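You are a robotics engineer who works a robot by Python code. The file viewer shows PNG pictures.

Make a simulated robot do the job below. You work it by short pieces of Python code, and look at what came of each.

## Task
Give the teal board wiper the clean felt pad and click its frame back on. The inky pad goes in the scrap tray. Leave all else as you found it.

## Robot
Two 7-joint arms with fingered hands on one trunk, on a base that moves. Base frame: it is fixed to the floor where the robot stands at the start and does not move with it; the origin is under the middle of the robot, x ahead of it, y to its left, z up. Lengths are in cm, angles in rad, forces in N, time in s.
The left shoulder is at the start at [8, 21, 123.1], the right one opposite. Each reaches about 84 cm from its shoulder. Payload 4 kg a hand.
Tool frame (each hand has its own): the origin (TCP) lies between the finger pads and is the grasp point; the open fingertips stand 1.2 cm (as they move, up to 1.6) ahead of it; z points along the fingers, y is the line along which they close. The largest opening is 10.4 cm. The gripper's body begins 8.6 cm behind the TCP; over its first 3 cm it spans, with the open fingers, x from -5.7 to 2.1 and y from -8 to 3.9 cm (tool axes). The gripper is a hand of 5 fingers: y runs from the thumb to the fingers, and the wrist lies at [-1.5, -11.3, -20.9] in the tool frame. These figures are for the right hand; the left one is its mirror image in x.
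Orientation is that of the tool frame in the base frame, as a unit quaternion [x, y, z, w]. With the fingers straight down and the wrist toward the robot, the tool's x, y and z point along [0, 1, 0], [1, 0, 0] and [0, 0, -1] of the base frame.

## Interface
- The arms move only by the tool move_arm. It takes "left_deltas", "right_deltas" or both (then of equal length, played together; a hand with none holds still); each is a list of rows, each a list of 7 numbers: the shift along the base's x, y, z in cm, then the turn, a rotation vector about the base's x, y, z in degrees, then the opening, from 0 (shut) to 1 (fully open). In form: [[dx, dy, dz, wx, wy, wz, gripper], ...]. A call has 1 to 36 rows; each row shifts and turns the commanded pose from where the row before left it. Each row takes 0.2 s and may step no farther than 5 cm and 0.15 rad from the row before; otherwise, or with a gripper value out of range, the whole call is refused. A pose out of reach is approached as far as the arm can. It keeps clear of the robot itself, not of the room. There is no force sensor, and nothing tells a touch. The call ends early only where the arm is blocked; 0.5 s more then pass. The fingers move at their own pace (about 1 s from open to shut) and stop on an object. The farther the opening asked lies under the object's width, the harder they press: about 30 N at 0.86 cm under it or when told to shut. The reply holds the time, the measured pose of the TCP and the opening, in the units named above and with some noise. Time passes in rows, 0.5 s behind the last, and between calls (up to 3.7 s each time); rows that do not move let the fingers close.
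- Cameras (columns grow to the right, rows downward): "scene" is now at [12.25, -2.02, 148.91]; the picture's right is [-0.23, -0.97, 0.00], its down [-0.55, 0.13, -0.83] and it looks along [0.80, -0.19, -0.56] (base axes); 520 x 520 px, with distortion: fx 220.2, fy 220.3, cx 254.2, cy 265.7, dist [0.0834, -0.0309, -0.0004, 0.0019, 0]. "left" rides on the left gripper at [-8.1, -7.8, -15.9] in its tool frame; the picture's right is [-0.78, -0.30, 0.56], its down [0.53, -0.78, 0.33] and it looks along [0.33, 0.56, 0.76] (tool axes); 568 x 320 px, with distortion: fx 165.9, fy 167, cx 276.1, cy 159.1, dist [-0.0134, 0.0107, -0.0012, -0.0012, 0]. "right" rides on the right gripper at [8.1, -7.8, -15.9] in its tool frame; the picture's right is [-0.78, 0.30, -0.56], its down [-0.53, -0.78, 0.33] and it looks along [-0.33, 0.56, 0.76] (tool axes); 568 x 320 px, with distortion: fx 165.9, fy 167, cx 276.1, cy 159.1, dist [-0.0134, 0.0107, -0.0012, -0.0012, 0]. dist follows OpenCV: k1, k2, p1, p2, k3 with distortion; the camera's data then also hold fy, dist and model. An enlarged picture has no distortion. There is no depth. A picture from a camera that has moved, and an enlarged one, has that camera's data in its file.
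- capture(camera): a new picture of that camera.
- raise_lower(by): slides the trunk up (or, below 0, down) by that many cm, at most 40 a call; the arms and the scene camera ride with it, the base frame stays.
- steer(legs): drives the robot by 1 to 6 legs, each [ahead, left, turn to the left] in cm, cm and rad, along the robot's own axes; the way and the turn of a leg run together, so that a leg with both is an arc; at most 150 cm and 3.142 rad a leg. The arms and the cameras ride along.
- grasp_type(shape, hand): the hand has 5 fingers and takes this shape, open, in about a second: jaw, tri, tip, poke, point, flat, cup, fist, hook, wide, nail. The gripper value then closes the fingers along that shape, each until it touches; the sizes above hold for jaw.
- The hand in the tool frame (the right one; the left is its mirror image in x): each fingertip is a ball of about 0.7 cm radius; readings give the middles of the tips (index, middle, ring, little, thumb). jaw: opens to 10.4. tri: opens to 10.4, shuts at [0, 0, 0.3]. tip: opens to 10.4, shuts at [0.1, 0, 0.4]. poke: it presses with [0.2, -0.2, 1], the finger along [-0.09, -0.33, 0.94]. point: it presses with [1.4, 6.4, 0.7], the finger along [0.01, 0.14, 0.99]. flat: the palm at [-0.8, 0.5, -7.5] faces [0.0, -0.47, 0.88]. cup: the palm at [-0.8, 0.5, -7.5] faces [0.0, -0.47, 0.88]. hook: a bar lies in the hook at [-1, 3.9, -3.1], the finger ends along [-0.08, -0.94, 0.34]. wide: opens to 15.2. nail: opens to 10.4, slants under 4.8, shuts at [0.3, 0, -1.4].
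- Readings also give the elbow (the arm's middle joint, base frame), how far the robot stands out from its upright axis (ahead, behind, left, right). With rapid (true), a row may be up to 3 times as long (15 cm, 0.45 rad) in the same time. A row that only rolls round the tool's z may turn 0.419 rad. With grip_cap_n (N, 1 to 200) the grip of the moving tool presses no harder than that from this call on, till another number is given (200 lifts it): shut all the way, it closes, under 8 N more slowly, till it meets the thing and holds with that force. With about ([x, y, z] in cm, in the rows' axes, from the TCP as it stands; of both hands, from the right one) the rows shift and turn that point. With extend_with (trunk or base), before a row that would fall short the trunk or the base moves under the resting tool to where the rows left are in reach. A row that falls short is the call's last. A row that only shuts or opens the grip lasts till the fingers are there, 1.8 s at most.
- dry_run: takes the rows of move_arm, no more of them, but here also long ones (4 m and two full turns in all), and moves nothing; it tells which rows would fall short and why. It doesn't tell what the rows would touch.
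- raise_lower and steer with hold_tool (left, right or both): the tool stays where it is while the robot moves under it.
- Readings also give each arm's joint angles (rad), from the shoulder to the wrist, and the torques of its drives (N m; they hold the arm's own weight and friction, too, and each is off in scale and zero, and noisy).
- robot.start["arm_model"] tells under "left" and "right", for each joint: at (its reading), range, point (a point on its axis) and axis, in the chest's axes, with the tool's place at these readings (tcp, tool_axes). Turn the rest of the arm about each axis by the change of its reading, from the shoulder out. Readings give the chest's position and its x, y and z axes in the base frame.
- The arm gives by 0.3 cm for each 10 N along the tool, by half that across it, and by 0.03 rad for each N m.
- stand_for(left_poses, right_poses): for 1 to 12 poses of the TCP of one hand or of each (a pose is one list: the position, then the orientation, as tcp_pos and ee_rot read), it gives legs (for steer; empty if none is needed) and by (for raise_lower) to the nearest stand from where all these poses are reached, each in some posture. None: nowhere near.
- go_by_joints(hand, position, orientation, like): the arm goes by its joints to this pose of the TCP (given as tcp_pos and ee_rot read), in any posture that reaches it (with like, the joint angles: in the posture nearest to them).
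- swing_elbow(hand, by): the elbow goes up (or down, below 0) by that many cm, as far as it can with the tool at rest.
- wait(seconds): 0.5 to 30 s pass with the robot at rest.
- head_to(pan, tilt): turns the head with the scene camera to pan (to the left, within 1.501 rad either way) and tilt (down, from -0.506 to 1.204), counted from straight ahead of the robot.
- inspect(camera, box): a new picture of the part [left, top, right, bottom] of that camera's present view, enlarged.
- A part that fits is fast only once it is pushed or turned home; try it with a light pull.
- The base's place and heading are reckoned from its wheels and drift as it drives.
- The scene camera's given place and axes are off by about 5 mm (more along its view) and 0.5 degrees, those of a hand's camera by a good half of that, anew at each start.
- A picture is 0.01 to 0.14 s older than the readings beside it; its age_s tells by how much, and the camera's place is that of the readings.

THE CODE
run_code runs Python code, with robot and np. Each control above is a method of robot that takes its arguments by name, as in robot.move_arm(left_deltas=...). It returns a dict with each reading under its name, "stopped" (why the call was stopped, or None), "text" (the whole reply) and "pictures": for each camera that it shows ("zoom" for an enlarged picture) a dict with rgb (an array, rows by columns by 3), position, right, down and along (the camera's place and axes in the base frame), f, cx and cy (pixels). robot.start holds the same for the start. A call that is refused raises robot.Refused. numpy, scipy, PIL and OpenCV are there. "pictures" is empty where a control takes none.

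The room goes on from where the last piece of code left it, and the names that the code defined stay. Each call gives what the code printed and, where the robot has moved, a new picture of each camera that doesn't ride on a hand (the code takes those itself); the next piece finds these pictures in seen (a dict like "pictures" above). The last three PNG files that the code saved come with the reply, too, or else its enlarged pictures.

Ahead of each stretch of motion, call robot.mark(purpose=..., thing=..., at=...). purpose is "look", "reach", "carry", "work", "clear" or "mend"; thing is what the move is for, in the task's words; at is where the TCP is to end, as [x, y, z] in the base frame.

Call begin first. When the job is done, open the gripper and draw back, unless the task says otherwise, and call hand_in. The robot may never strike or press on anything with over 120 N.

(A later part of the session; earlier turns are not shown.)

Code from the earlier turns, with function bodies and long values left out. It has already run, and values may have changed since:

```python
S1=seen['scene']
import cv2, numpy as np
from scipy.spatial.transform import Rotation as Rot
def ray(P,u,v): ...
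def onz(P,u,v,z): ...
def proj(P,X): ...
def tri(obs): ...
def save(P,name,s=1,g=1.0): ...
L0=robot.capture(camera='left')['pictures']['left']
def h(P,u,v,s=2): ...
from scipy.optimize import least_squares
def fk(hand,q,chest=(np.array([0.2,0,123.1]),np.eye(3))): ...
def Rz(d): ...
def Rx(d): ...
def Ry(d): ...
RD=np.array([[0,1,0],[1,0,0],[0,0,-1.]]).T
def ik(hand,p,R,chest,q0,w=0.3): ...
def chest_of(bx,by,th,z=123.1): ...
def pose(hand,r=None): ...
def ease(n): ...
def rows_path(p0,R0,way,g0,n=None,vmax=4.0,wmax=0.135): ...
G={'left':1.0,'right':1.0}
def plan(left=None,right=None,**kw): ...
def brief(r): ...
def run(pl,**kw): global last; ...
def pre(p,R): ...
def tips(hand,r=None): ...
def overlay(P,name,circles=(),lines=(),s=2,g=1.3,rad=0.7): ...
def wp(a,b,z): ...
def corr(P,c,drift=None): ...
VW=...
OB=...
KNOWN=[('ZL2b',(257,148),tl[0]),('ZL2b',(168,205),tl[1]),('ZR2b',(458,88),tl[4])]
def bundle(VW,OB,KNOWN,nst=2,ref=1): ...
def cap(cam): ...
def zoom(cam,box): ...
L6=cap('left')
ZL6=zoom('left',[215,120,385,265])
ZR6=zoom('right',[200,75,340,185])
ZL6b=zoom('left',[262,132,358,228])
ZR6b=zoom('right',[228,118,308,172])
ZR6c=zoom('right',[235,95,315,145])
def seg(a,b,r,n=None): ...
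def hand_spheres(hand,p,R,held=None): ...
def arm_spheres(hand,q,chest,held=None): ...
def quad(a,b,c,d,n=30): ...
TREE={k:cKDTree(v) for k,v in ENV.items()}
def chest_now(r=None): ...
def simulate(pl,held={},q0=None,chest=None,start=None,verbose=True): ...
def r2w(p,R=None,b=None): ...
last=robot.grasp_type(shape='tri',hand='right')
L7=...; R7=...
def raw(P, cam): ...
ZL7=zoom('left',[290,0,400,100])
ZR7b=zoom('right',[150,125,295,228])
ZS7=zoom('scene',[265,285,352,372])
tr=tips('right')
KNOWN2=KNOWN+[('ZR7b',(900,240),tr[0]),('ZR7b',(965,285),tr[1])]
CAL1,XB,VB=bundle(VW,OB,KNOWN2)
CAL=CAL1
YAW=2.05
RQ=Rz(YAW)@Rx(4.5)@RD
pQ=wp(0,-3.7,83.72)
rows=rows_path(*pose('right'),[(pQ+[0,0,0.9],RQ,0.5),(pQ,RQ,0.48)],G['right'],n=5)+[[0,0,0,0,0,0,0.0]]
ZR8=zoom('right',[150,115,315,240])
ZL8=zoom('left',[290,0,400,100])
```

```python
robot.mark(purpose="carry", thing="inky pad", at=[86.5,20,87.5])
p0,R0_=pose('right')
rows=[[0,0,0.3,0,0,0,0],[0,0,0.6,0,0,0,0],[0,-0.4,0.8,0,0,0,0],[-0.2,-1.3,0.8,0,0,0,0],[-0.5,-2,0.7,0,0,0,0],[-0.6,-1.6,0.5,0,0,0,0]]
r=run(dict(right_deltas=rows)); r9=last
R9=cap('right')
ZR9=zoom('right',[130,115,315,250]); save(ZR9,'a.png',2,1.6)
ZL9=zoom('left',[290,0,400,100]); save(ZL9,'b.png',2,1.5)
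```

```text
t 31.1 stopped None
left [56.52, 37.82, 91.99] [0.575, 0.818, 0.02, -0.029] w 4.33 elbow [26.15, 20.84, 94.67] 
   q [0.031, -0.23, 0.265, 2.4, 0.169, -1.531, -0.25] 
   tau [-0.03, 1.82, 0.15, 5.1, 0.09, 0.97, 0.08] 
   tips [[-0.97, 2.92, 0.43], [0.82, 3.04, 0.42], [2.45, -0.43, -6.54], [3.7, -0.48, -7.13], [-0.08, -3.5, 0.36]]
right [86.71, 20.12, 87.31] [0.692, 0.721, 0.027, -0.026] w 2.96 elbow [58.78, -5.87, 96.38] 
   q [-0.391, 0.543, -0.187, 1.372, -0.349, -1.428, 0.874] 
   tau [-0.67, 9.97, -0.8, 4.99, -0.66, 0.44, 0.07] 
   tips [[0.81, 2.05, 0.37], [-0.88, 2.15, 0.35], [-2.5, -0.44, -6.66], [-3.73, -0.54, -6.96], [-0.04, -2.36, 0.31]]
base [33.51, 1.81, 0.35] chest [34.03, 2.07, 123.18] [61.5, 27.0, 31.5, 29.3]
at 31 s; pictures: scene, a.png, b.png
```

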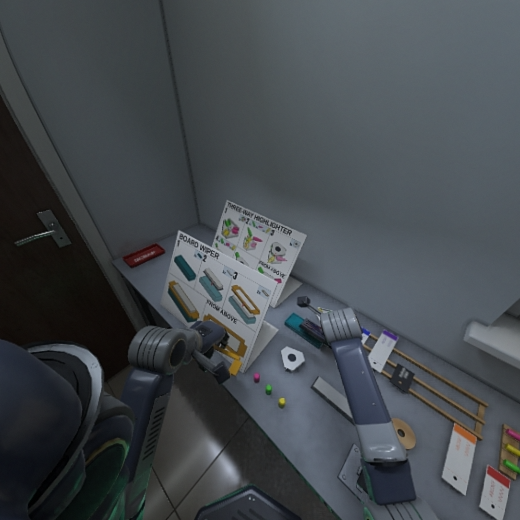

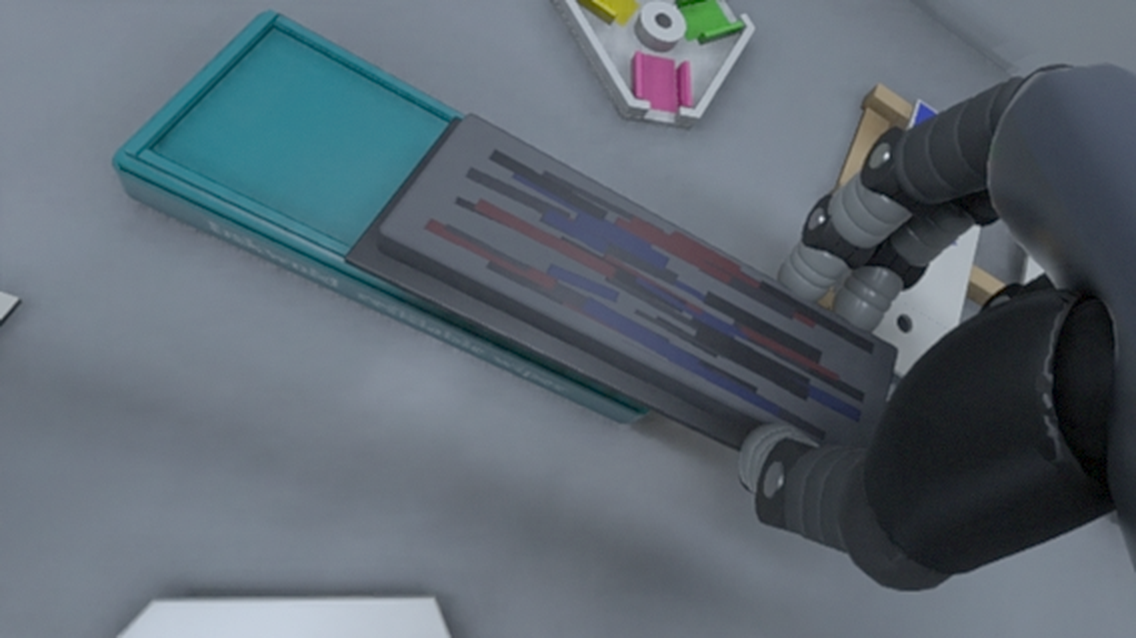

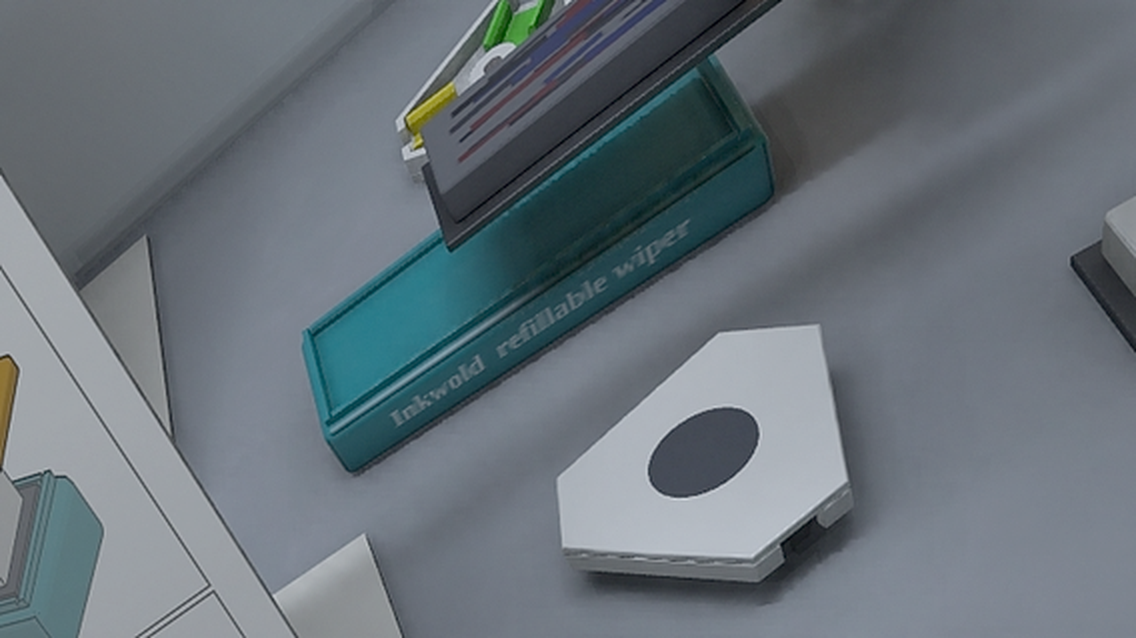

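```python
for uv in [(520,635),(700,635),(500,520)]: print(onz(*h(L0,*uv),0))
for uv in [(0,330),(100,345),(130,480)]: print(onz(S1,*uv,0))
def leg_to(b0,b1):
    th=b1[2]-b0[2]; d=Rz(-np.degrees(b0[2]))[:2,:2]@(np.array(b1[:2])-b0[:2])
    M=np.array([[np.sin(th),-(1-np.cos(th))],[1-np.cos(th),np.sin(th)]])/th if abs(th)>1e-6 else np.eye(2)
    return [*map(float,np.linalg.solve(M,d)),float(th)]
def along_leg(b0,leg,t):
    th=leg[2]*t
    M=np.array([[np.sin(th),-(1-np.cos(th))],[1-np.cos(th),np.sin(th)]])/th if abs(th)>1e-6 else np.eye(2)
    d=Rz(np.degrees(b0[2]))[:2,:2]@(M@np.array(leg[:2])*t)
    return np.array([b0[0]+d[0],b0[1]+d[1],b0[2]+th])
def sim_drive(b0,legs,qs,held,z=123.15):
    out={}; b=np.array(b0,float)
    for li,leg in enumerate(legs):
        for t in np.linspace(0,1,25):
            bb=along_leg(b,leg,t); ch=(np.array([bb[0]+.5*np.cos(bb[2]),bb[1]+.5*np.sin(bb[2]),z]),Rz(np.degrees(bb[2])))
            for k in qs:
                S=arm_spheres(k,qs[k],ch,held.get(k))
                for nme,T in TREE.items():
                    d=(T.query(S[:,:3])[0]-S[:,3]); j=d.argmin()
                    if d[j]<out.get((k,nme),(99,))[0]: out[(k,nme)]=(round(float(d[j]),1),li,round(float(t),2),S[j,:3].round(0),bb)
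        b=bb
    for k,v in out.items():
        if v[0]<14: print(k,v)
    return b
Rtuck=r2w([37,-26,92],RD@np.eye(3)); Rtuck=(Rtuck[0],Rz(20)@Rx(4.5)@RD); print(Rtuck[0])
plT=plan(right=[([83,11,90.5],Rz(6)@RQ,0),(*Rtuck,0)])
print(len(plT['right_deltas']),robot.dry_run(**plT)['text'])
st=simulate(plT,{'left':'frame','right':'pad'})
b0=last['robot x, y, heading']; b1=[21,9,np.pi/2]; b2=[24,63,np.pi/2]
legs=[leg_to(b0,b1),leg_to(b1,b2)]; print(legs)
qs={k:st[k][0] for k in st}
sim_drive(b0,legs,qs,{'left':'frame','right':'pad'})
chT=chest_of(24,63.5,90)
RT=Rz(92)@Rx(4.5)@RD
s0={k:fk(k,qs[k],chT)[:2] for k in qs}
rows=rows_path(*s0['right'],[([63,106,90],RT,0),([69.7,109.3,85],RT,0),([69.7,109.3,81.6],RT,0)],0)
_=simulate({'right_deltas':rows},{'left':'frame','right':'pad'},q0=qs,chest=chT,start=s0)
```

```text
[ 14.77 119.25   0.  ]
[ 4.75 57.92  0.  ]
[ 50.19 118.72   0.  ]
[ 19.39 218.77   0.  ]
[ 42.13 141.12   0.  ]
[ 1.93 64.92 -0.  ]
[77.18 -9.93 92.  ]
11 every row is in reach
right fingertips at the last pose, as now bent (base frame): [[78.8, -8.4, 91.7], [79.3, -10.0, 91.7], [77.7, -12.9, 98.4], [78.0, -14.1, 98.7], [74.8, -10.7, 91.8]]
('left', 'sheet1') (np.float64(5.6), 10, array([61., 38., 92.]))
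('left', 'strut') (np.float64(7.6), 0, array([62., 38., 95.]))
('left', 'desk') (np.float64(10.0), 0, array([57., 30., 91.]))
('right', 'sheet1') (np.float64(7.2), 0, array([ 77.,  25., 105.]))
('right', 'desk') (np.float64(6.0), 0, array([85., 17., 87.]))
left q [ 0.03 -0.23  0.27  2.4   0.17 -1.53 -0.25] elbow [26.22 20.68 94.41]
right q [ 0.18 -0.06  0.25  2.26  0.33 -1.62 -0.28] elbow [ 44.65 -15.23  93.38]
[[-1.3620431965058812, 15.305065051187652, 1.2207963267948965], [54.0, -2.999999999999988, 0.0]]
('left', 'sheet1') (5.6, 0, 0.0, array([61., 38., 92.]), array([33.51,  1.81,  0.35]))
('left', 'strut') (7.7, 0, 0.0, array([62., 38., 95.]), array([33.51,  1.81,  0.35]))
('left', 'desk') (10.1, 0, 0.04, array([55., 32., 91.]), array([33.22,  2.38,  0.4 ]))
('left', 'wallL') (12.7, 1, 1.0, array([ -2., 102.,  95.]), array([24.  , 63.  ,  1.57]))
('right', 'sheet1') (-0.4, 0, 0.62, array([70., 34., 95.]), array([26.66,  8.2 ,  1.11]))
('right', 'strut') (3.7, 0, 0.67, array([68., 37., 95.]), array([26.05,  8.42,  1.16]))
('right', 'desk') (10.1, 0, 0.88, array([56., 40., 91.]), array([22.92,  9.02,  1.42]))
('right', 'wallL') (11.4, 1, 1.0, array([ 49., 105.,  95.]), array([24.  , 63.  ,  1.57]))
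('right', 'sheet1') (np.float64(7.8), 8, array([57., 86., 99.]))
('right', 'desk') (np.float64(-0.3), 8, array([ 72., 108.,  81.]))
('right', 'wallL') (np.float64(2.8), 7, array([ 71., 115.,  86.]))
left q [ 0.03 -0.23  0.27  2.4   0.17 -1.53 -0.25] elbow [ 3.82 62.59 94.34]
right q [ 0.52  0.42  0.41  1.36  0.4  -1.43 -0.93] elbow [49.62 80.93 95.05]
at 31 s; pictures: scene
```

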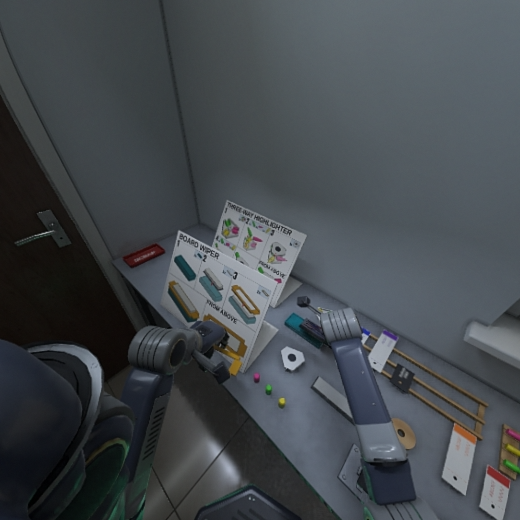

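```python
Rtuck=(r2w([34,-25,92]),Rz(20)@Rx(4.5)@RD)
plT=plan(right=[([82.5,11,90.5],Rz(6)@RQ,0),(*Rtuck,0)])
print(len(plT['right_deltas']),robot.dry_run(**plT)['text'])
st=simulate(plT,{'left':'frame','right':'pad'}); qs={k:st[k][0] for k in st}
for b1 in ([18,2,np.pi/2],[16,4,np.pi/2],[19,-2,np.pi/2]):
    legs=[leg_to(b0,b1),leg_to(b1,b2)]; print(b1,np.array(legs))
    sim_drive(b0,legs,qs,{'left':'frame','right':'pad'})
```

```text
11 every row is in reach
right fingertips at the last pose, as now bent (base frame): [[75.6, -8.5, 91.7], [76.2, -10.1, 91.7], [74.6, -13.0, 98.4], [74.8, -14.2, 98.7], [71.6, -10.8, 91.8]]
('left', 'sheet1') (np.float64(5.6), 10, array([61., 38., 92.]))
('left', 'strut') (np.float64(7.6), 0, array([62., 38., 95.]))
('left', 'desk') (np.float64(10.0), 0, array([57., 30., 91.]))
('right', 'sheet1') (np.float64(7.2), 0, array([ 77.,  25., 105.]))
('right', 'desk') (np.float64(6.0), 0, array([85., 17., 87.]))
left q [ 0.03 -0.23  0.27  2.4   0.17 -1.53 -0.25] elbow [26.22 20.68 94.41]
right q [ 0.15 -0.2   0.28  2.36  0.36 -1.58 -0.27] elbow [ 40.83 -16.07  94.14]
[18, 2, 1.5707963267948966] [[-9.3  13.65  1.22]
 [61.   -6.    0.  ]]
('left', 'sheet1') (5.6, 0, 0.0, array([61., 38., 92.]), array([33.51,  1.81,  0.35]))
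('left', 'strut') (7.7, 0, 0.0, array([62., 38., 95.]), array([33.51,  1.81,  0.35]))
('left', 'desk') (10.1, 0, 0.04, array([55., 31., 91.]), array([32.94,  2.2 ,  0.4 ]))
('left', 'wallL') (12.7, 1, 1.0, array([ -2., 102.,  95.]), array([24.  , 63.  ,  1.57]))
('right', 'sheet1') (6.9, 0, 0.67, array([62., 29., 92.]), array([23.05,  4.1 ,  1.16]))
('right', 'strut') (11.8, 0, 0.71, array([61., 32., 95.]), array([22.38,  3.95,  1.21]))
('right', 'desk') (10.0, 0, 0.04, array([ 74., -10.,  91.]), array([32.94,  2.2 ,  0.4 ]))
[16, 4, 1.5707963267948966] [[-8.78 16.62  1.22]
 [59.   -8.    0.  ]]
('left', 'sheet1') (5.6, 0, 0.0, array([61., 38., 92.]), array([33.51,  1.81,  0.35]))
('left', 'strut') (7.7, 0, 0.0, array([62., 38., 95.]), array([33.51,  1.81,  0.35]))
('left', 'desk') (10.1, 0, 0.04, array([55., 32., 91.]), array([32.92,  2.32,  0.4 ]))
('left', 'wallL') (12.7, 1, 1.0, array([ -2., 102.,  95.]), array([24.  , 63.  ,  1.57]))
('right', 'sheet1') (6.6, 0, 0.62, array([63., 29., 92.]), array([22.76,  5.78,  1.11]))
('right', 'strut') (11.3, 0, 0.67, array([62., 31., 95.]), array([21.97,  5.73,  1.16]))
('right', 'desk') (10.0, 0, 0.04, array([ 74., -10.,  91.]), array([32.92,  2.32,  0.4 ]))
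[19, -2, 1.5707963267948966] [[-12.18  10.34   1.22]
 [ 65.    -5.     0.  ]]
('left', 'sheet1') (5.6, 0, 0.0, array([61., 38., 92.]), array([33.51,  1.81,  0.35]))
('left', 'strut') (7.7, 0, 0.0, array([62., 38., 95.]), array([33.51,  1.81,  0.35]))
('left', 'desk') (10.1, 0, 0.04, array([55., 31., 91.]), array([32.88,  2.02,  0.4 ]))
('left', 'wallL') (12.7, 1, 1.0, array([ -2., 102.,  95.]), array([24.  , 63.  ,  1.57]))
('right', 'sheet1') (8.8, 0, 0.71, array([60., 28., 92.]), array([22.58,  0.95,  1.21]))
('right', 'strut') (13.8, 0, 0.71, array([61., 29., 95.]), array([22.58,  0.95,  1.21]))
('right', 'desk') (10.0, 0, 0.08, array([74., -8., 91.]), array([32.24,  2.21,  0.45]))
at 31 s; pictures: scene
```

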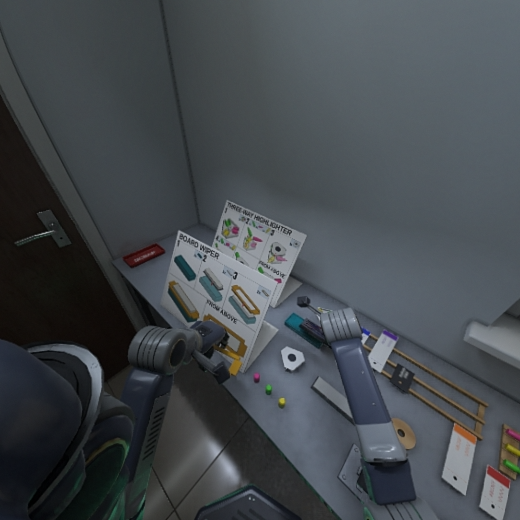

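```python
robot.mark(purpose="carry", thing="inky pad", at=[69.7,109.3,82])
r=run(plT)
ZL10=zoom('left',[290,0,400,100]); ZS10=zoom('scene',[265,285,352,372]); r10=last
b1=[18,1,np.pi/2]
leg=leg_to(last['robot x, y, heading'],b1)
sim_drive(last['robot x, y, heading'],[leg],{k:np.array(last[k+'_joint angles']) for k in ('left','right')},{'left':'frame','right':'pad'})
if r['stopped'] is None:
    last=robot.steer(legs=[leg]); brief(last)
save(ZS10,'a.png',2,1.6)
```

```text
t 33.9 stopped None
left [56.52, 37.75, 92.02] [0.575, 0.818, 0.02, -0.029] w 4.32 elbow [26.15, 20.84, 94.67] 
   q [0.031, -0.229, 0.264, 2.398, 0.168, -1.532, -0.248] 
   tau [-0.03, 1.37, 0.04, 5.37, 0.08, 0.98, 0.07] 
   tips [[-0.97, 2.92, 0.43], [0.82, 3.04, 0.42], [2.45, -0.43, -6.54], [3.7, -0.48, -7.13], [0.05, -3.43, 0.28]]
right [74.02, -10.21, 92.06] [0.575, 0.817, 0.024, -0.033] w 2.89 elbow [40.73, -15.72, 93.97] 
   q [0.176, -0.195, 0.274, 2.365, 0.367, -1.588, -0.281] 
   tau [-1.05, 2.38, -1.22, 4.01, 0.17, 0.56, 0.2] 
   tips [[0.81, 2.05, 0.37], [-0.77, 2.1, 0.42], [-2.5, -0.44, -6.66], [-3.73, -0.6, -7.11], [-0.04, -2.36, 0.31]]
base [33.51, 1.81, 0.35] chest [33.85, 1.96, 123.16] [40.2, 27.0, 31.4, 33.1]
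('left', 'sheet1') (5.6, 0, 0.0, array([61., 38., 92.]), array([33.51,  1.81,  0.35]))
('left', 'strut') (7.7, 0, 0.0, array([62., 38., 95.]), array([33.51,  1.81,  0.35]))
('left', 'desk') (10.0, 0, 0.0, array([57., 30., 91.]), array([33.51,  1.81,  0.35]))
('right', 'sheet1') (7.6, 0, 0.67, array([62., 28., 92.]), array([22.91,  3.43,  1.16]))
('right', 'strut') (12.5, 0, 0.71, array([61., 31., 95.]), array([22.25,  3.24,  1.21]))
('right', 'desk') (10.2, 0, 0.5, array([67., 15., 91.]), array([25.63,  3.85,  0.96]))
t 37.5 stopped None
left [-7.93, 34.46, 92.0] [-0.002, 0.999, -0.001, -0.036] w 4.35 elbow [-1.97, 0.23, 94.62] 
   q [0.031, -0.229, 0.264, 2.398, 0.168, -1.532, -0.248] 
   tau [-0.24, 2.16, 0.1, 5.19, -0.01, 0.91, 0.08] 
   tips [[-0.84, 2.95, 0.46], [0.9, 2.86, 0.32], [2.45, -0.43, -6.54], [3.7, -0.48, -7.13], [-0.15, -3.37, 0.33]]
right [42.87, 34.93, 92.05] [-0.002, 0.999, 0.0, -0.041] w 2.84 elbow [37.23, 1.66, 94.01] 
   q [0.176, -0.195, 0.274, 2.367, 0.365, -1.59, -0.279] 
   tau [-0.48, 1.93, -0.76, 4.21, 0.31, 0.65, 0.11] 
   tips [[0.87, 1.98, 0.33], [-0.93, 2.02, 0.45], [-2.5, -0.44, -6.66], [-3.73, -0.6, -7.11], [0.06, -2.42, 0.3]]
base [18.08, 1.0, 1.576] chest [18.03, 1.17, 123.2] [40.2, 27.0, 31.4, 33.0]
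at 37 s; pictures: scene, a.png
```

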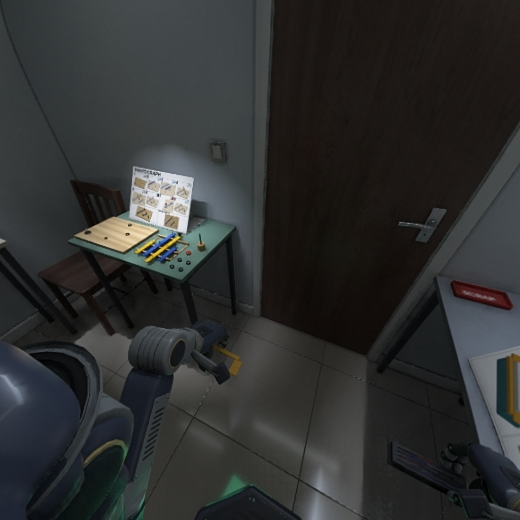

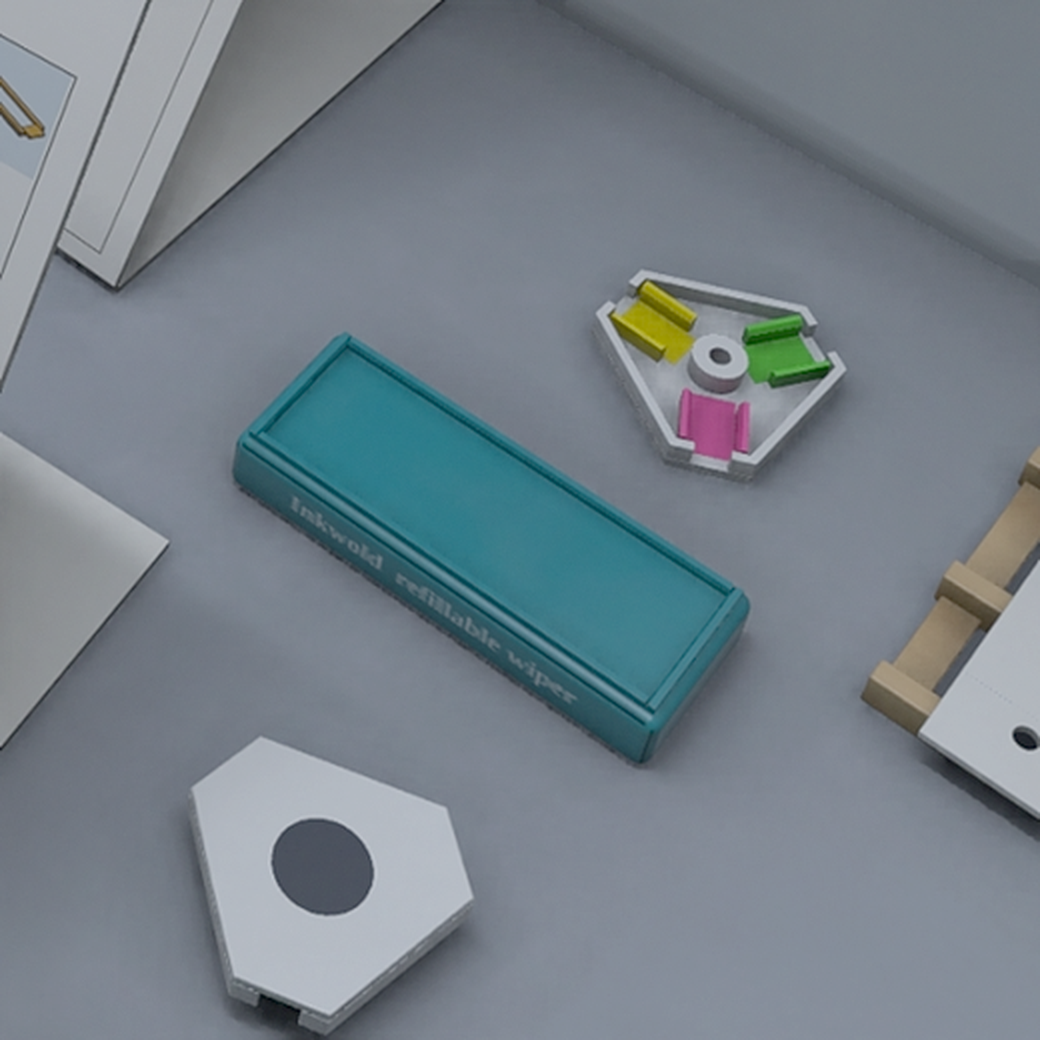

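```python
S3=corr(seen['scene'],CAL['scene'])
for uv in [(197,326),(235,313),(132,326),(255,315),(370,360),(380,371)]: print(uv,onz(S3,*uv,0))
for uv in [(184,281),(237,225)]: print(uv,onz(S3,*uv,74))
Zt3=zoom('scene',[430,250,517,337]); save(Zt3,'c.png',2,1.6)
a=zoom('right',[130,115,315,250]); save(a,'a.png',2,1.6)
b=zoom('left',[215,120,385,265]); save(b,'b.png',2,1.5)
```

```text
(197, 326) [-70.41  85.15   0.  ]
(235, 313) [-50.23 109.07   0.  ]
(132, 326) [-115.01   63.6     0.  ]
(255, 315) [-34.54 114.68   0.  ]
(370, 360) [ 51.18 116.98   0.  ]
(380, 371) [ 57.37 112.06   0.  ]
(184, 281) [-48.95  66.19  74.  ]
(237, 225) [-53.13 124.    74.  ]
at 37 s; pictures: c.png, a.png, b.png
```

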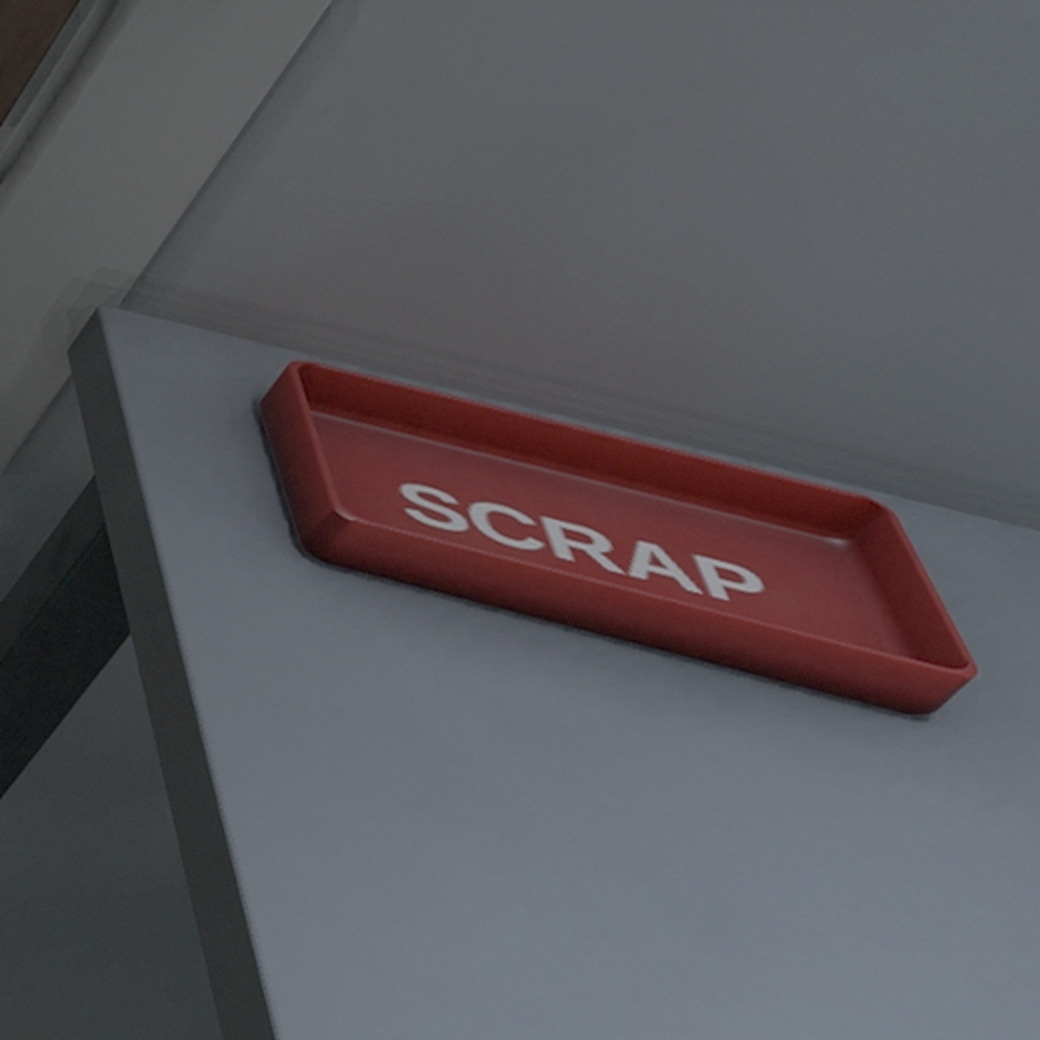

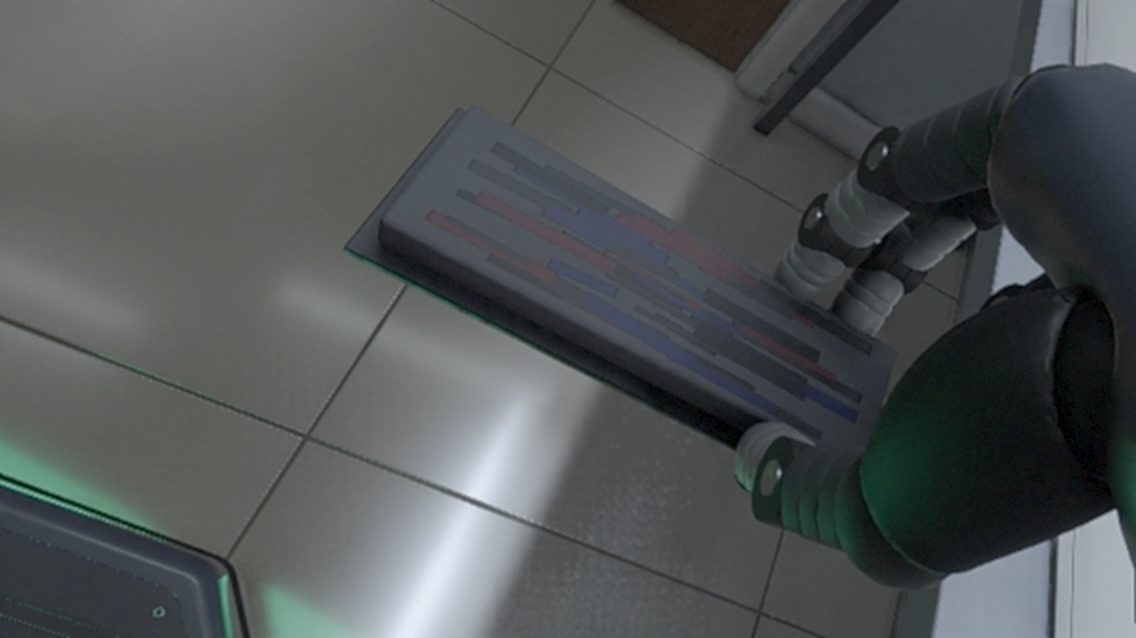

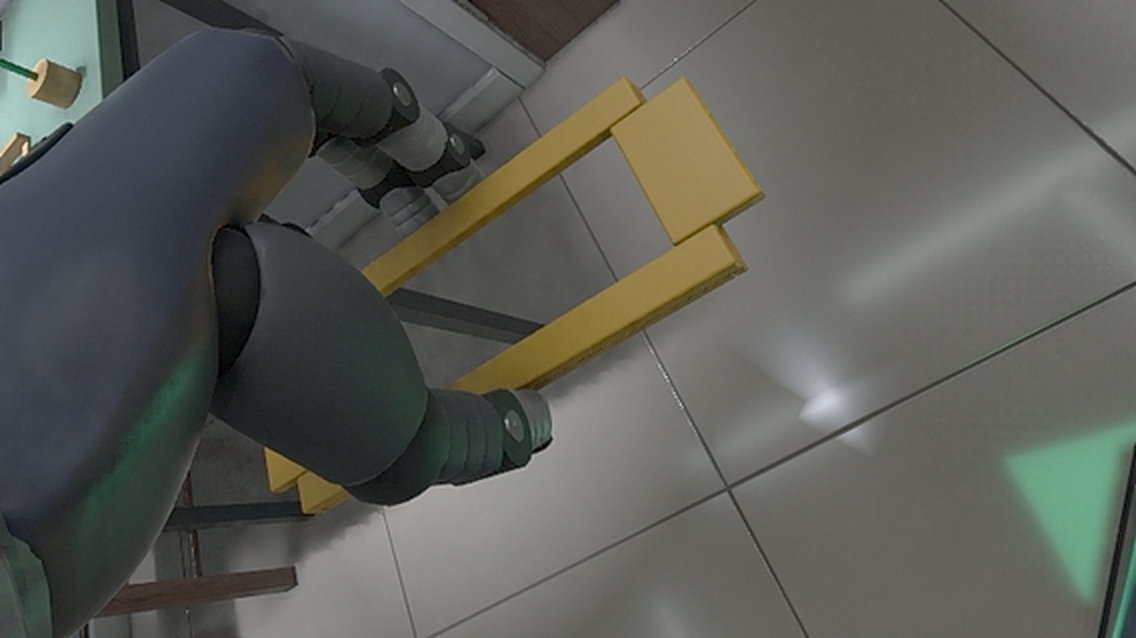

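```python
T3=np.array([onz(*h(Zt3,*uv),81.8) for uv in [(292,359),(334,516),(982,676),(882,497)]]); print(T3,T3.mean(0))
leg=leg_to(last['robot x, y, heading'],b2); print(leg)
robot.mark(purpose="carry", thing="inky pad", at=[69.7,109.3,82])
last=robot.steer(legs=[leg]); brief(last)
R11=cap('right'); save(R11,'a.png',2,1.5)
```

```text
[[ 57.73 111.96  81.8 ]
 [ 57.86 103.66  81.8 ]
 [ 74.82 104.64  81.8 ]
 [ 74.29 112.9   81.8 ]] [ 66.17 108.29  81.8 ]
[61.984457223139806, -6.0813005107664635, -0.0052036732051035095]
t 41.5 stopped None
left [-2.08, 95.9, 91.99] [0.002, 0.999, -0.001, -0.035] w 4.32 elbow [3.63, 61.4, 94.54] 
   q [0.031, -0.229, 0.264, 2.398, 0.168, -1.532, -0.248] 
   tau [-0.29, 1.86, 0.12, 5.36, 0.08, 0.89, 0.06] 
   tips [[-0.84, 2.95, 0.46], [0.9, 2.86, 0.32], [2.45, -0.43, -6.54], [3.7, -0.48, -7.13], [0.08, -3.53, 0.33]]
right [48.78, 95.84, 91.99] [0.002, 0.999, 0.0, -0.041] w 2.95 elbow [42.72, 62.61, 94.08] 
   q [0.176, -0.195, 0.274, 2.367, 0.365, -1.59, -0.279] 
   tau [-0.72, 2.25, -0.87, 4.33, 0.26, 0.6, 0.13] 
   tips [[0.81, 2.05, 0.43], [-0.88, 1.98, 0.29], [-2.5, -0.44, -6.66], [-3.73, -0.6, -7.11], [0.06, -2.42, 0.3]]
base [23.57, 62.18, 1.573] chest [23.89, 62.4, 123.13] [40.2, 27.0, 31.4, 33.0]
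at 42 s; pictures: scene, a.png
```

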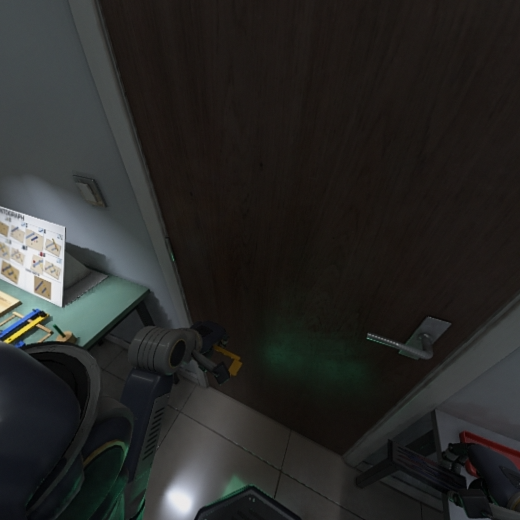

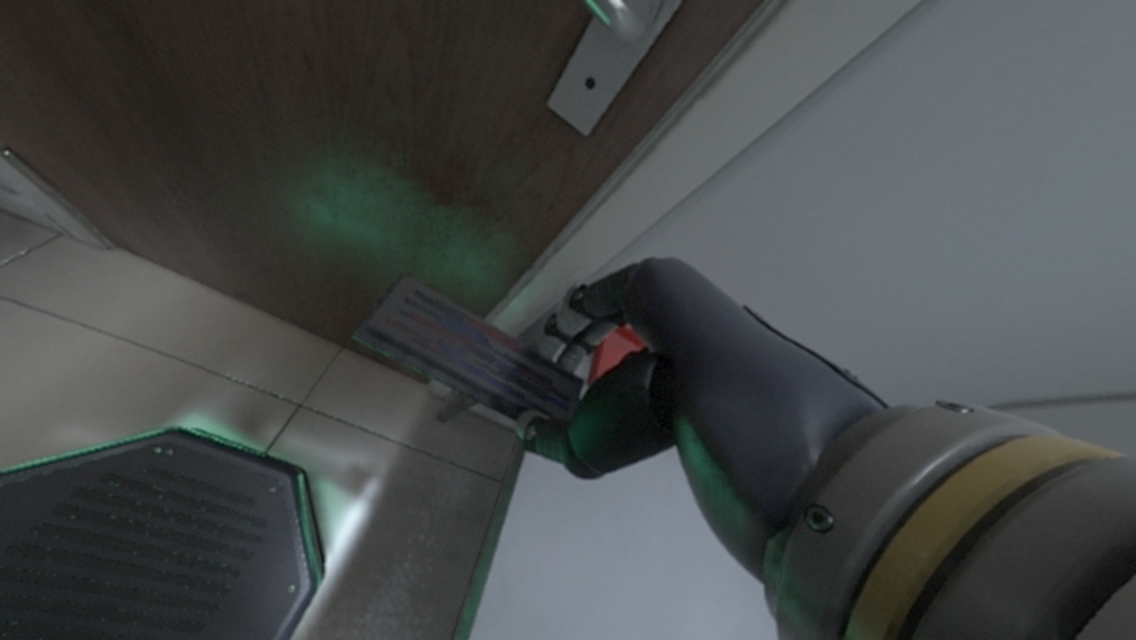

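```python
S4=corr(seen['scene'],CAL['scene'])
print('tray NL',onz(S4,460,432,81.8),'desk corner',onz(S4,434,409,80), onz(*h(Zt3,100,307),80))
RT=Rz(92.8)@Rx(4.5)@RD
pl=plan(right=[([62,103,90.5],RT,0),([69.6,107.3,86.2],RT,0)])
d=robot.dry_run(**pl)['text']; print(d)
st=simulate(pl,{'left':'frame','right':'pad'})
if 'every row is in reach' in d:
    r=run(pl)
    R12=cap('right'); save(R12,'a.png',2,1.6)
    ZR12=zoom('right',[130,100,340,260]); save(ZR12,'b.png',2,1.8)
```

```text
tray NL [ 57.03 110.73  81.8 ] desk corner [ 52.97 114.73  80.  ] [ 53.   114.79  80.  ]
every row is in reach
right fingertips at the last pose, as now bent (base frame): [[68.8, 109.2, 85.9], [70.5, 109.3, 85.9], [72.7, 107.0, 92.7], [73.9, 106.9, 93.1], [69.7, 104.9, 86.0]]
('right', 'sheet1') (np.float64(7.8), 8, array([ 57.,  85., 100.]))
('right', 'desk') (np.float64(4.2), 8, array([ 72., 109.,  85.]))
('right', 'wallL') (np.float64(4.8), 8, array([ 70., 113.,  89.]))
left q [ 0.03 -0.23  0.26  2.4   0.17 -1.53 -0.25] elbow [ 3.7  61.45 94.37]
right q [ 0.52  0.47  0.44  1.47  0.38 -1.58 -0.9 ] elbow [50.   80.89 95.53]
t 44.5 stopped None
left [-2.05, 95.85, 92.03] [0.002, 0.999, 0.0, -0.035] w 4.32 elbow [3.63, 61.4, 94.54] 
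   q [0.031, -0.23, 0.265, 2.4, 0.169, -1.531, -0.248] 
   tau [0.02, 1.78, 0.16, 5.43, 0.08, 0.94, 0.05] 
   tips [[-0.84, 2.95, 0.46], [0.9, 2.86, 0.32], [2.45, -0.43, -6.54], [3.7, -0.48, -7.13], [0.08, -3.53, 0.33]]
right [69.83, 107.29, 86.23] [-0.022, 0.999, -0.001, -0.039] w 2.79 elbow [49.87, 81.24, 95.8] 
   q [0.506, 0.473, 0.464, 1.475, 0.367, -1.588, -0.911] 
   tau [-0.98, 9.47, -1.82, 4.54, 0.64, 0.34, 0.16] 
   tips [[0.93, 2.06, 0.45], [-0.87, 2.11, 0.4], [-2.5, -0.44, -6.66], [-3.73, -0.6, -7.11], [-0.03, -2.46, 0.32]]
base [23.57, 62.18, 1.573] chest [23.94, 62.41, 123.13] [51.0, 27.0, 31.3, 54.9]
at 44 s; pictures: scene, a.png, b.png
```

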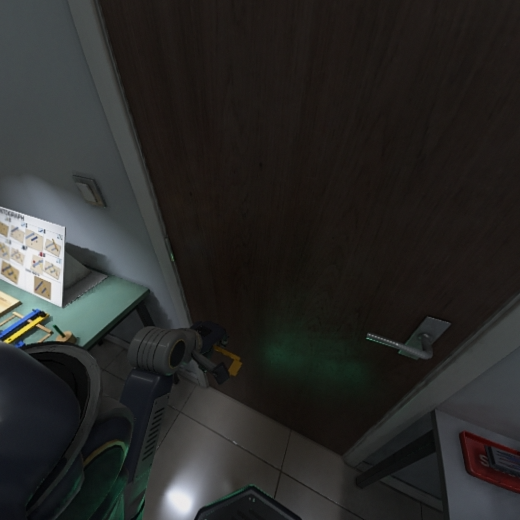

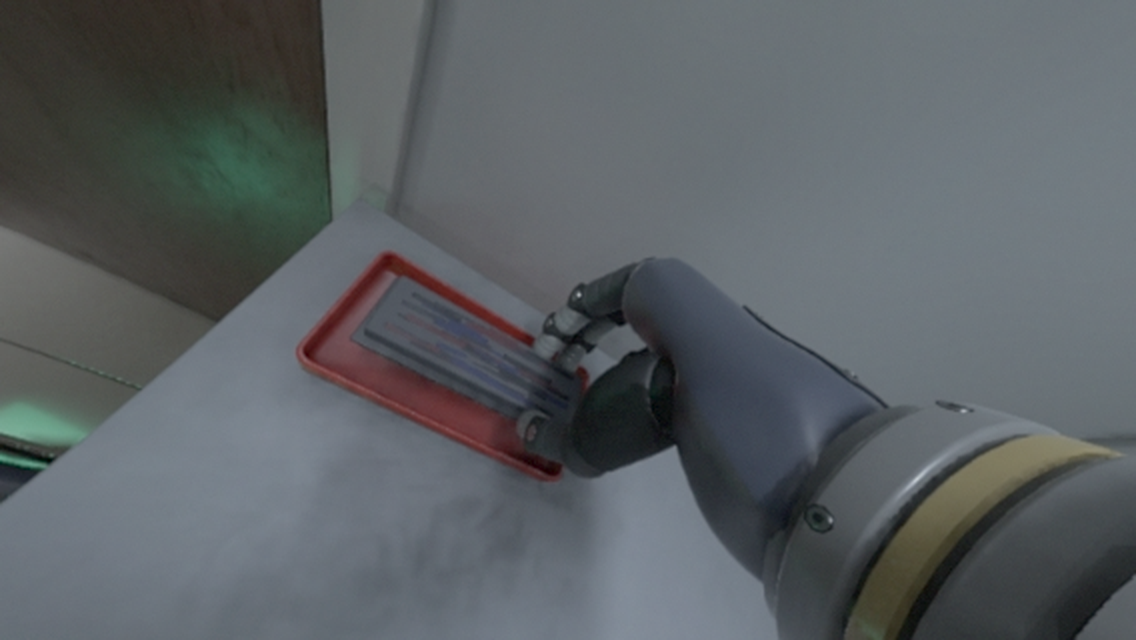

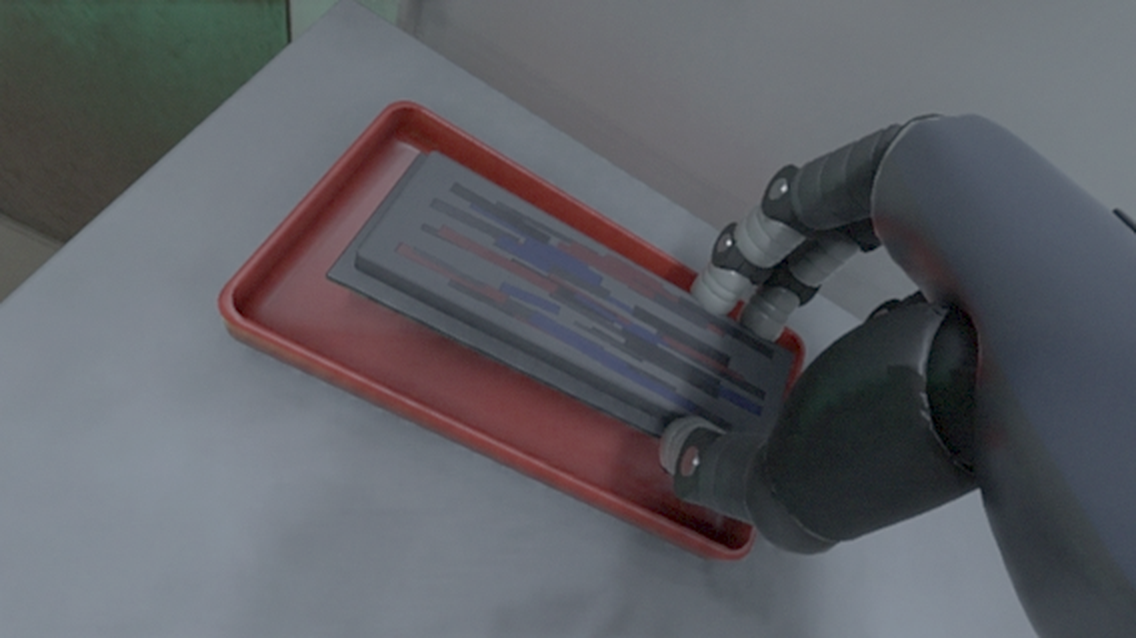

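```python
ZS12=zoom('scene',[433,415,520,502]); save(ZS12,'a.png',2,1.9)
for z in (81.6,81.8,82.0):
    T=np.array([onz(*h(ZR12,*uv),z) for uv in [(402,93),(213,302),(741,566),(812,342)]]); print(z,T.tolist().__repr__()[:0],T.round(2).tolist(),T.mean(0))
print(tri([h(ZR12,402,99),(S4,460,432)]))
# pad pose in hand by its marks
PADM={'m1':(-1.35,-4.52),'m2':(1.26,-5.10),'m3':(-0.53,-5.27),'m4':(-0.04,-5.22),'m5':(-1.10,5.21),'m6':(1.0,4.94)}
c0=np.array([87.67,29.375]); 
PADM={k:np.r_[(Rz(-2.8)[:2,:2]@(XB[k][:2]-c0)),0] for k in PADM}; print(PADM)
def fitpose(obs,p0,R0):
    def f(x):
        R=Rot.from_rotvec(x[3:]).as_matrix()@R0
        return np.concatenate([(proj(P,x[:3]+R@np.array(X))[0]+.5)*2-.5-uv for P,X,uv in obs])
    s=least_squares(f,np.r_[p0,0,0,0]); return s.x[:3],Rot.from_rotvec(s.x[3:]).as_matrix()@R0,s.fun
p,R,e=fitpose([(ZR12,PADM['m2'],(772,355)),(ZR12,PADM['m3'],(761,411)),(ZR12,PADM['m4'],(764,396)),(ZR12,PADM['m5'],(399,246)),(ZR12,PADM['m6'],(452,187)),(ZR12,(-2.08,6.28,-1.12),(327,275))],[66,107,86],Rz(92))
print(p,Rot.from_matrix(R).as_euler('ZXY',degrees=True),e)
```

```text
81.6  [[57.53, 111.77, 81.6], [57.83, 103.43, 81.6], [74.81, 103.76, 81.6], [74.81, 112.38, 81.6]] [ 66.24 107.84  81.6 ]
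81.8  [[57.59, 111.65, 81.8], [57.88, 103.39, 81.8], [74.7, 103.72, 81.8], [74.7, 112.26, 81.8]] [ 66.22 107.76  81.8 ]
82.0  [[57.64, 111.54, 82.0], [57.93, 103.35, 82.0], [74.59, 103.67, 82.0], [74.59, 112.14, 82.0]] [ 66.19 107.67  82.  ]
(array([ 57.54, 111.52,  81.05]), [0.32, 0.32])
{'m1': array([-1.39, -4.49,  0.  ]), 'm2': array([ 1.26, -5.09,  0.  ]), 'm3': array([-0.53, -5.24,  0.  ]), 'm4': array([-0.05, -5.18,  0.  ]), 'm5': array([-1.11,  5.2 ,  0.  ]), 'm6': array([0.99, 4.95, 0.  ])}
[ 66.24 106.97  85.99] [93.18 -0.59  1.97] [ 0.04 -0.65  0.15  0.67 -0.22 -0.71 -0.98  0.34  1.79  1.05 -0.65 -0.76]
at 44 s; pictures: a.png
```

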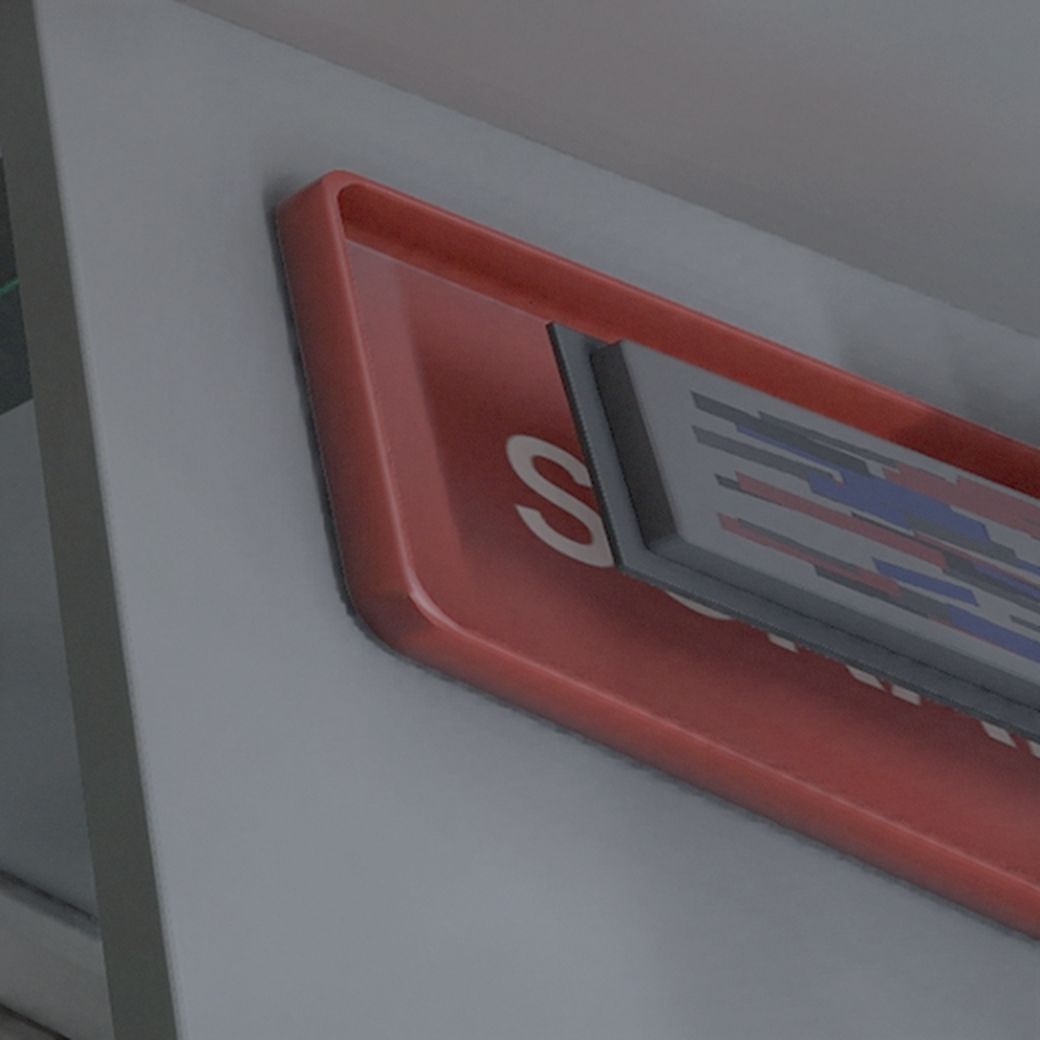

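```python
p0,R0_=pose('right')
robot.mark(purpose="carry", thing="inky pad", at=[float(x) for x in p0+[0,0.72,-4.35]])
rows=rows_path(p0,R0_,[(p0+[0,0.72,-2.2],R0_,0),(p0+[0,0.72,-4.35],R0_,0)],0,n=6)
r=run(dict(right_deltas=rows))
a=zoom('right',[100,90,340,270]); save(a,'a.png',2,1.8)
```

```text
t 46.2 stopped None
left [-2.13, 95.84, 92.02] [0.002, 0.999, 0.0, -0.035] w 4.32 elbow [3.63, 61.4, 94.54] 
   q [0.031, -0.23, 0.264, 2.398, 0.168, -1.531, -0.248] 
   tau [-0.18, 2.28, 0.02, 5.08, 0.04, 0.94, 0.08] 
   tips [[-0.84, 2.95, 0.46], [0.9, 2.86, 0.32], [2.45, -0.43, -6.54], [3.7, -0.48, -7.13], [0.08, -3.53, 0.33]]
right [69.77, 108.13, 82.47] [-0.023, 0.999, 0.005, -0.038] w 2.83 elbow [49.45, 80.35, 95.53] 
   q [0.497, 0.436, 0.468, 1.377, 0.389, -1.457, -0.958] 
   tau [-0.85, 6.58, -1.51, 3.28, 0.01, 0.15, 0.06] 
   tips [[0.93, 2.06, 0.45], [-0.92, 2.02, 0.36], [-2.5, -0.44, -6.66], [-3.73, -0.6, -7.11], [-0.03, -2.46, 0.32]]
base [23.57, 62.18, 1.573] chest [23.78, 62.47, 123.18] [51.8, 27.0, 31.4, 54.7]
at 46 s; pictures: scene, a.png
```

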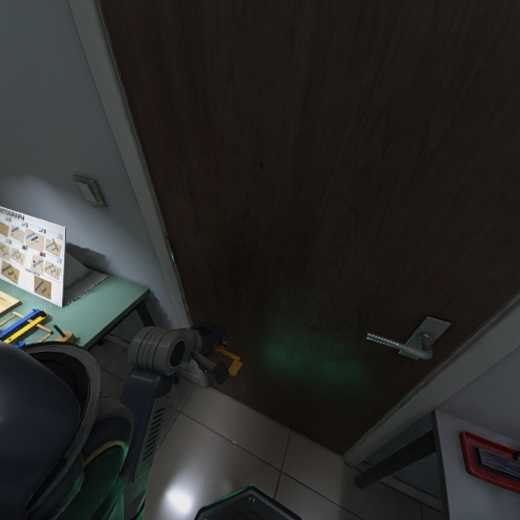

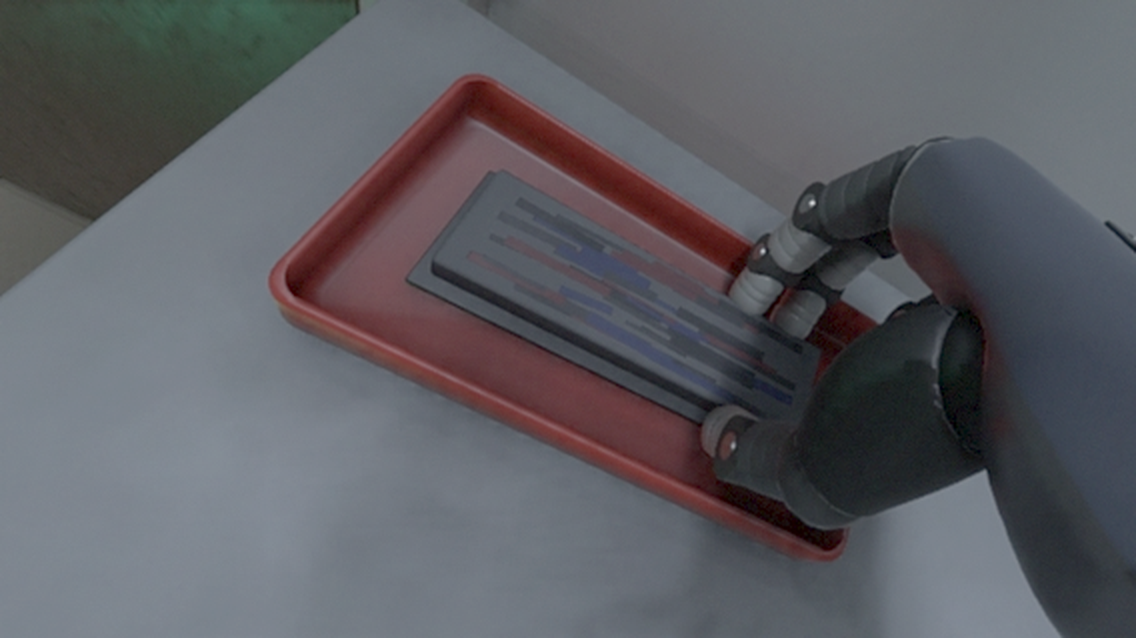

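```python
ZS13=zoom('scene',[440,420,520,500]); save(ZS13,'a.png',2,1.9)
p,R,e=fitpose([(a,PADM['m2'],(803,349)),(a,PADM['m3'],(792,401)),(a,PADM['m4'],(795,386)),(a,PADM['m5'],(468,255)),(a,PADM['m6'],(516,201)),(a,(-2.08,6.28,-1.12),(406,280))],[66,107,82],Rz(92))
print(p,Rot.from_matrix(R).as_euler('ZXY',degrees=True),e)
print('rim corner',tri([h(a,473,75),h(ZR12,402,101),h(ZS12,337,171)]), tri([h(a,270,286),h(ZR12,220,302),h(ZS12,420,618)]))
print('floor corner',tri([h(a,471,117),h(ZR12,398,140),h(ZS12,345,238)]))
```

```text
[ 66.05 107.83  82.22] [93.25 -1.57 -1.7 ] [ 0.23 -0.13  0.05 -0.3  -0.2  -0.07 -0.84  0.35  1.31  0.77 -0.44 -0.65]
rim corner (array([ 57.83, 111.26,  82.18]), [0.04, 0.07, 0.03]) (array([ 58.07, 103.37,  81.92]), [0.13, 0.08, 0.21])
floor corner (array([ 58.33, 110.48,  81.23]), [0.1, 0.05, 0.05])
at 46 s; pictures: a.png
```

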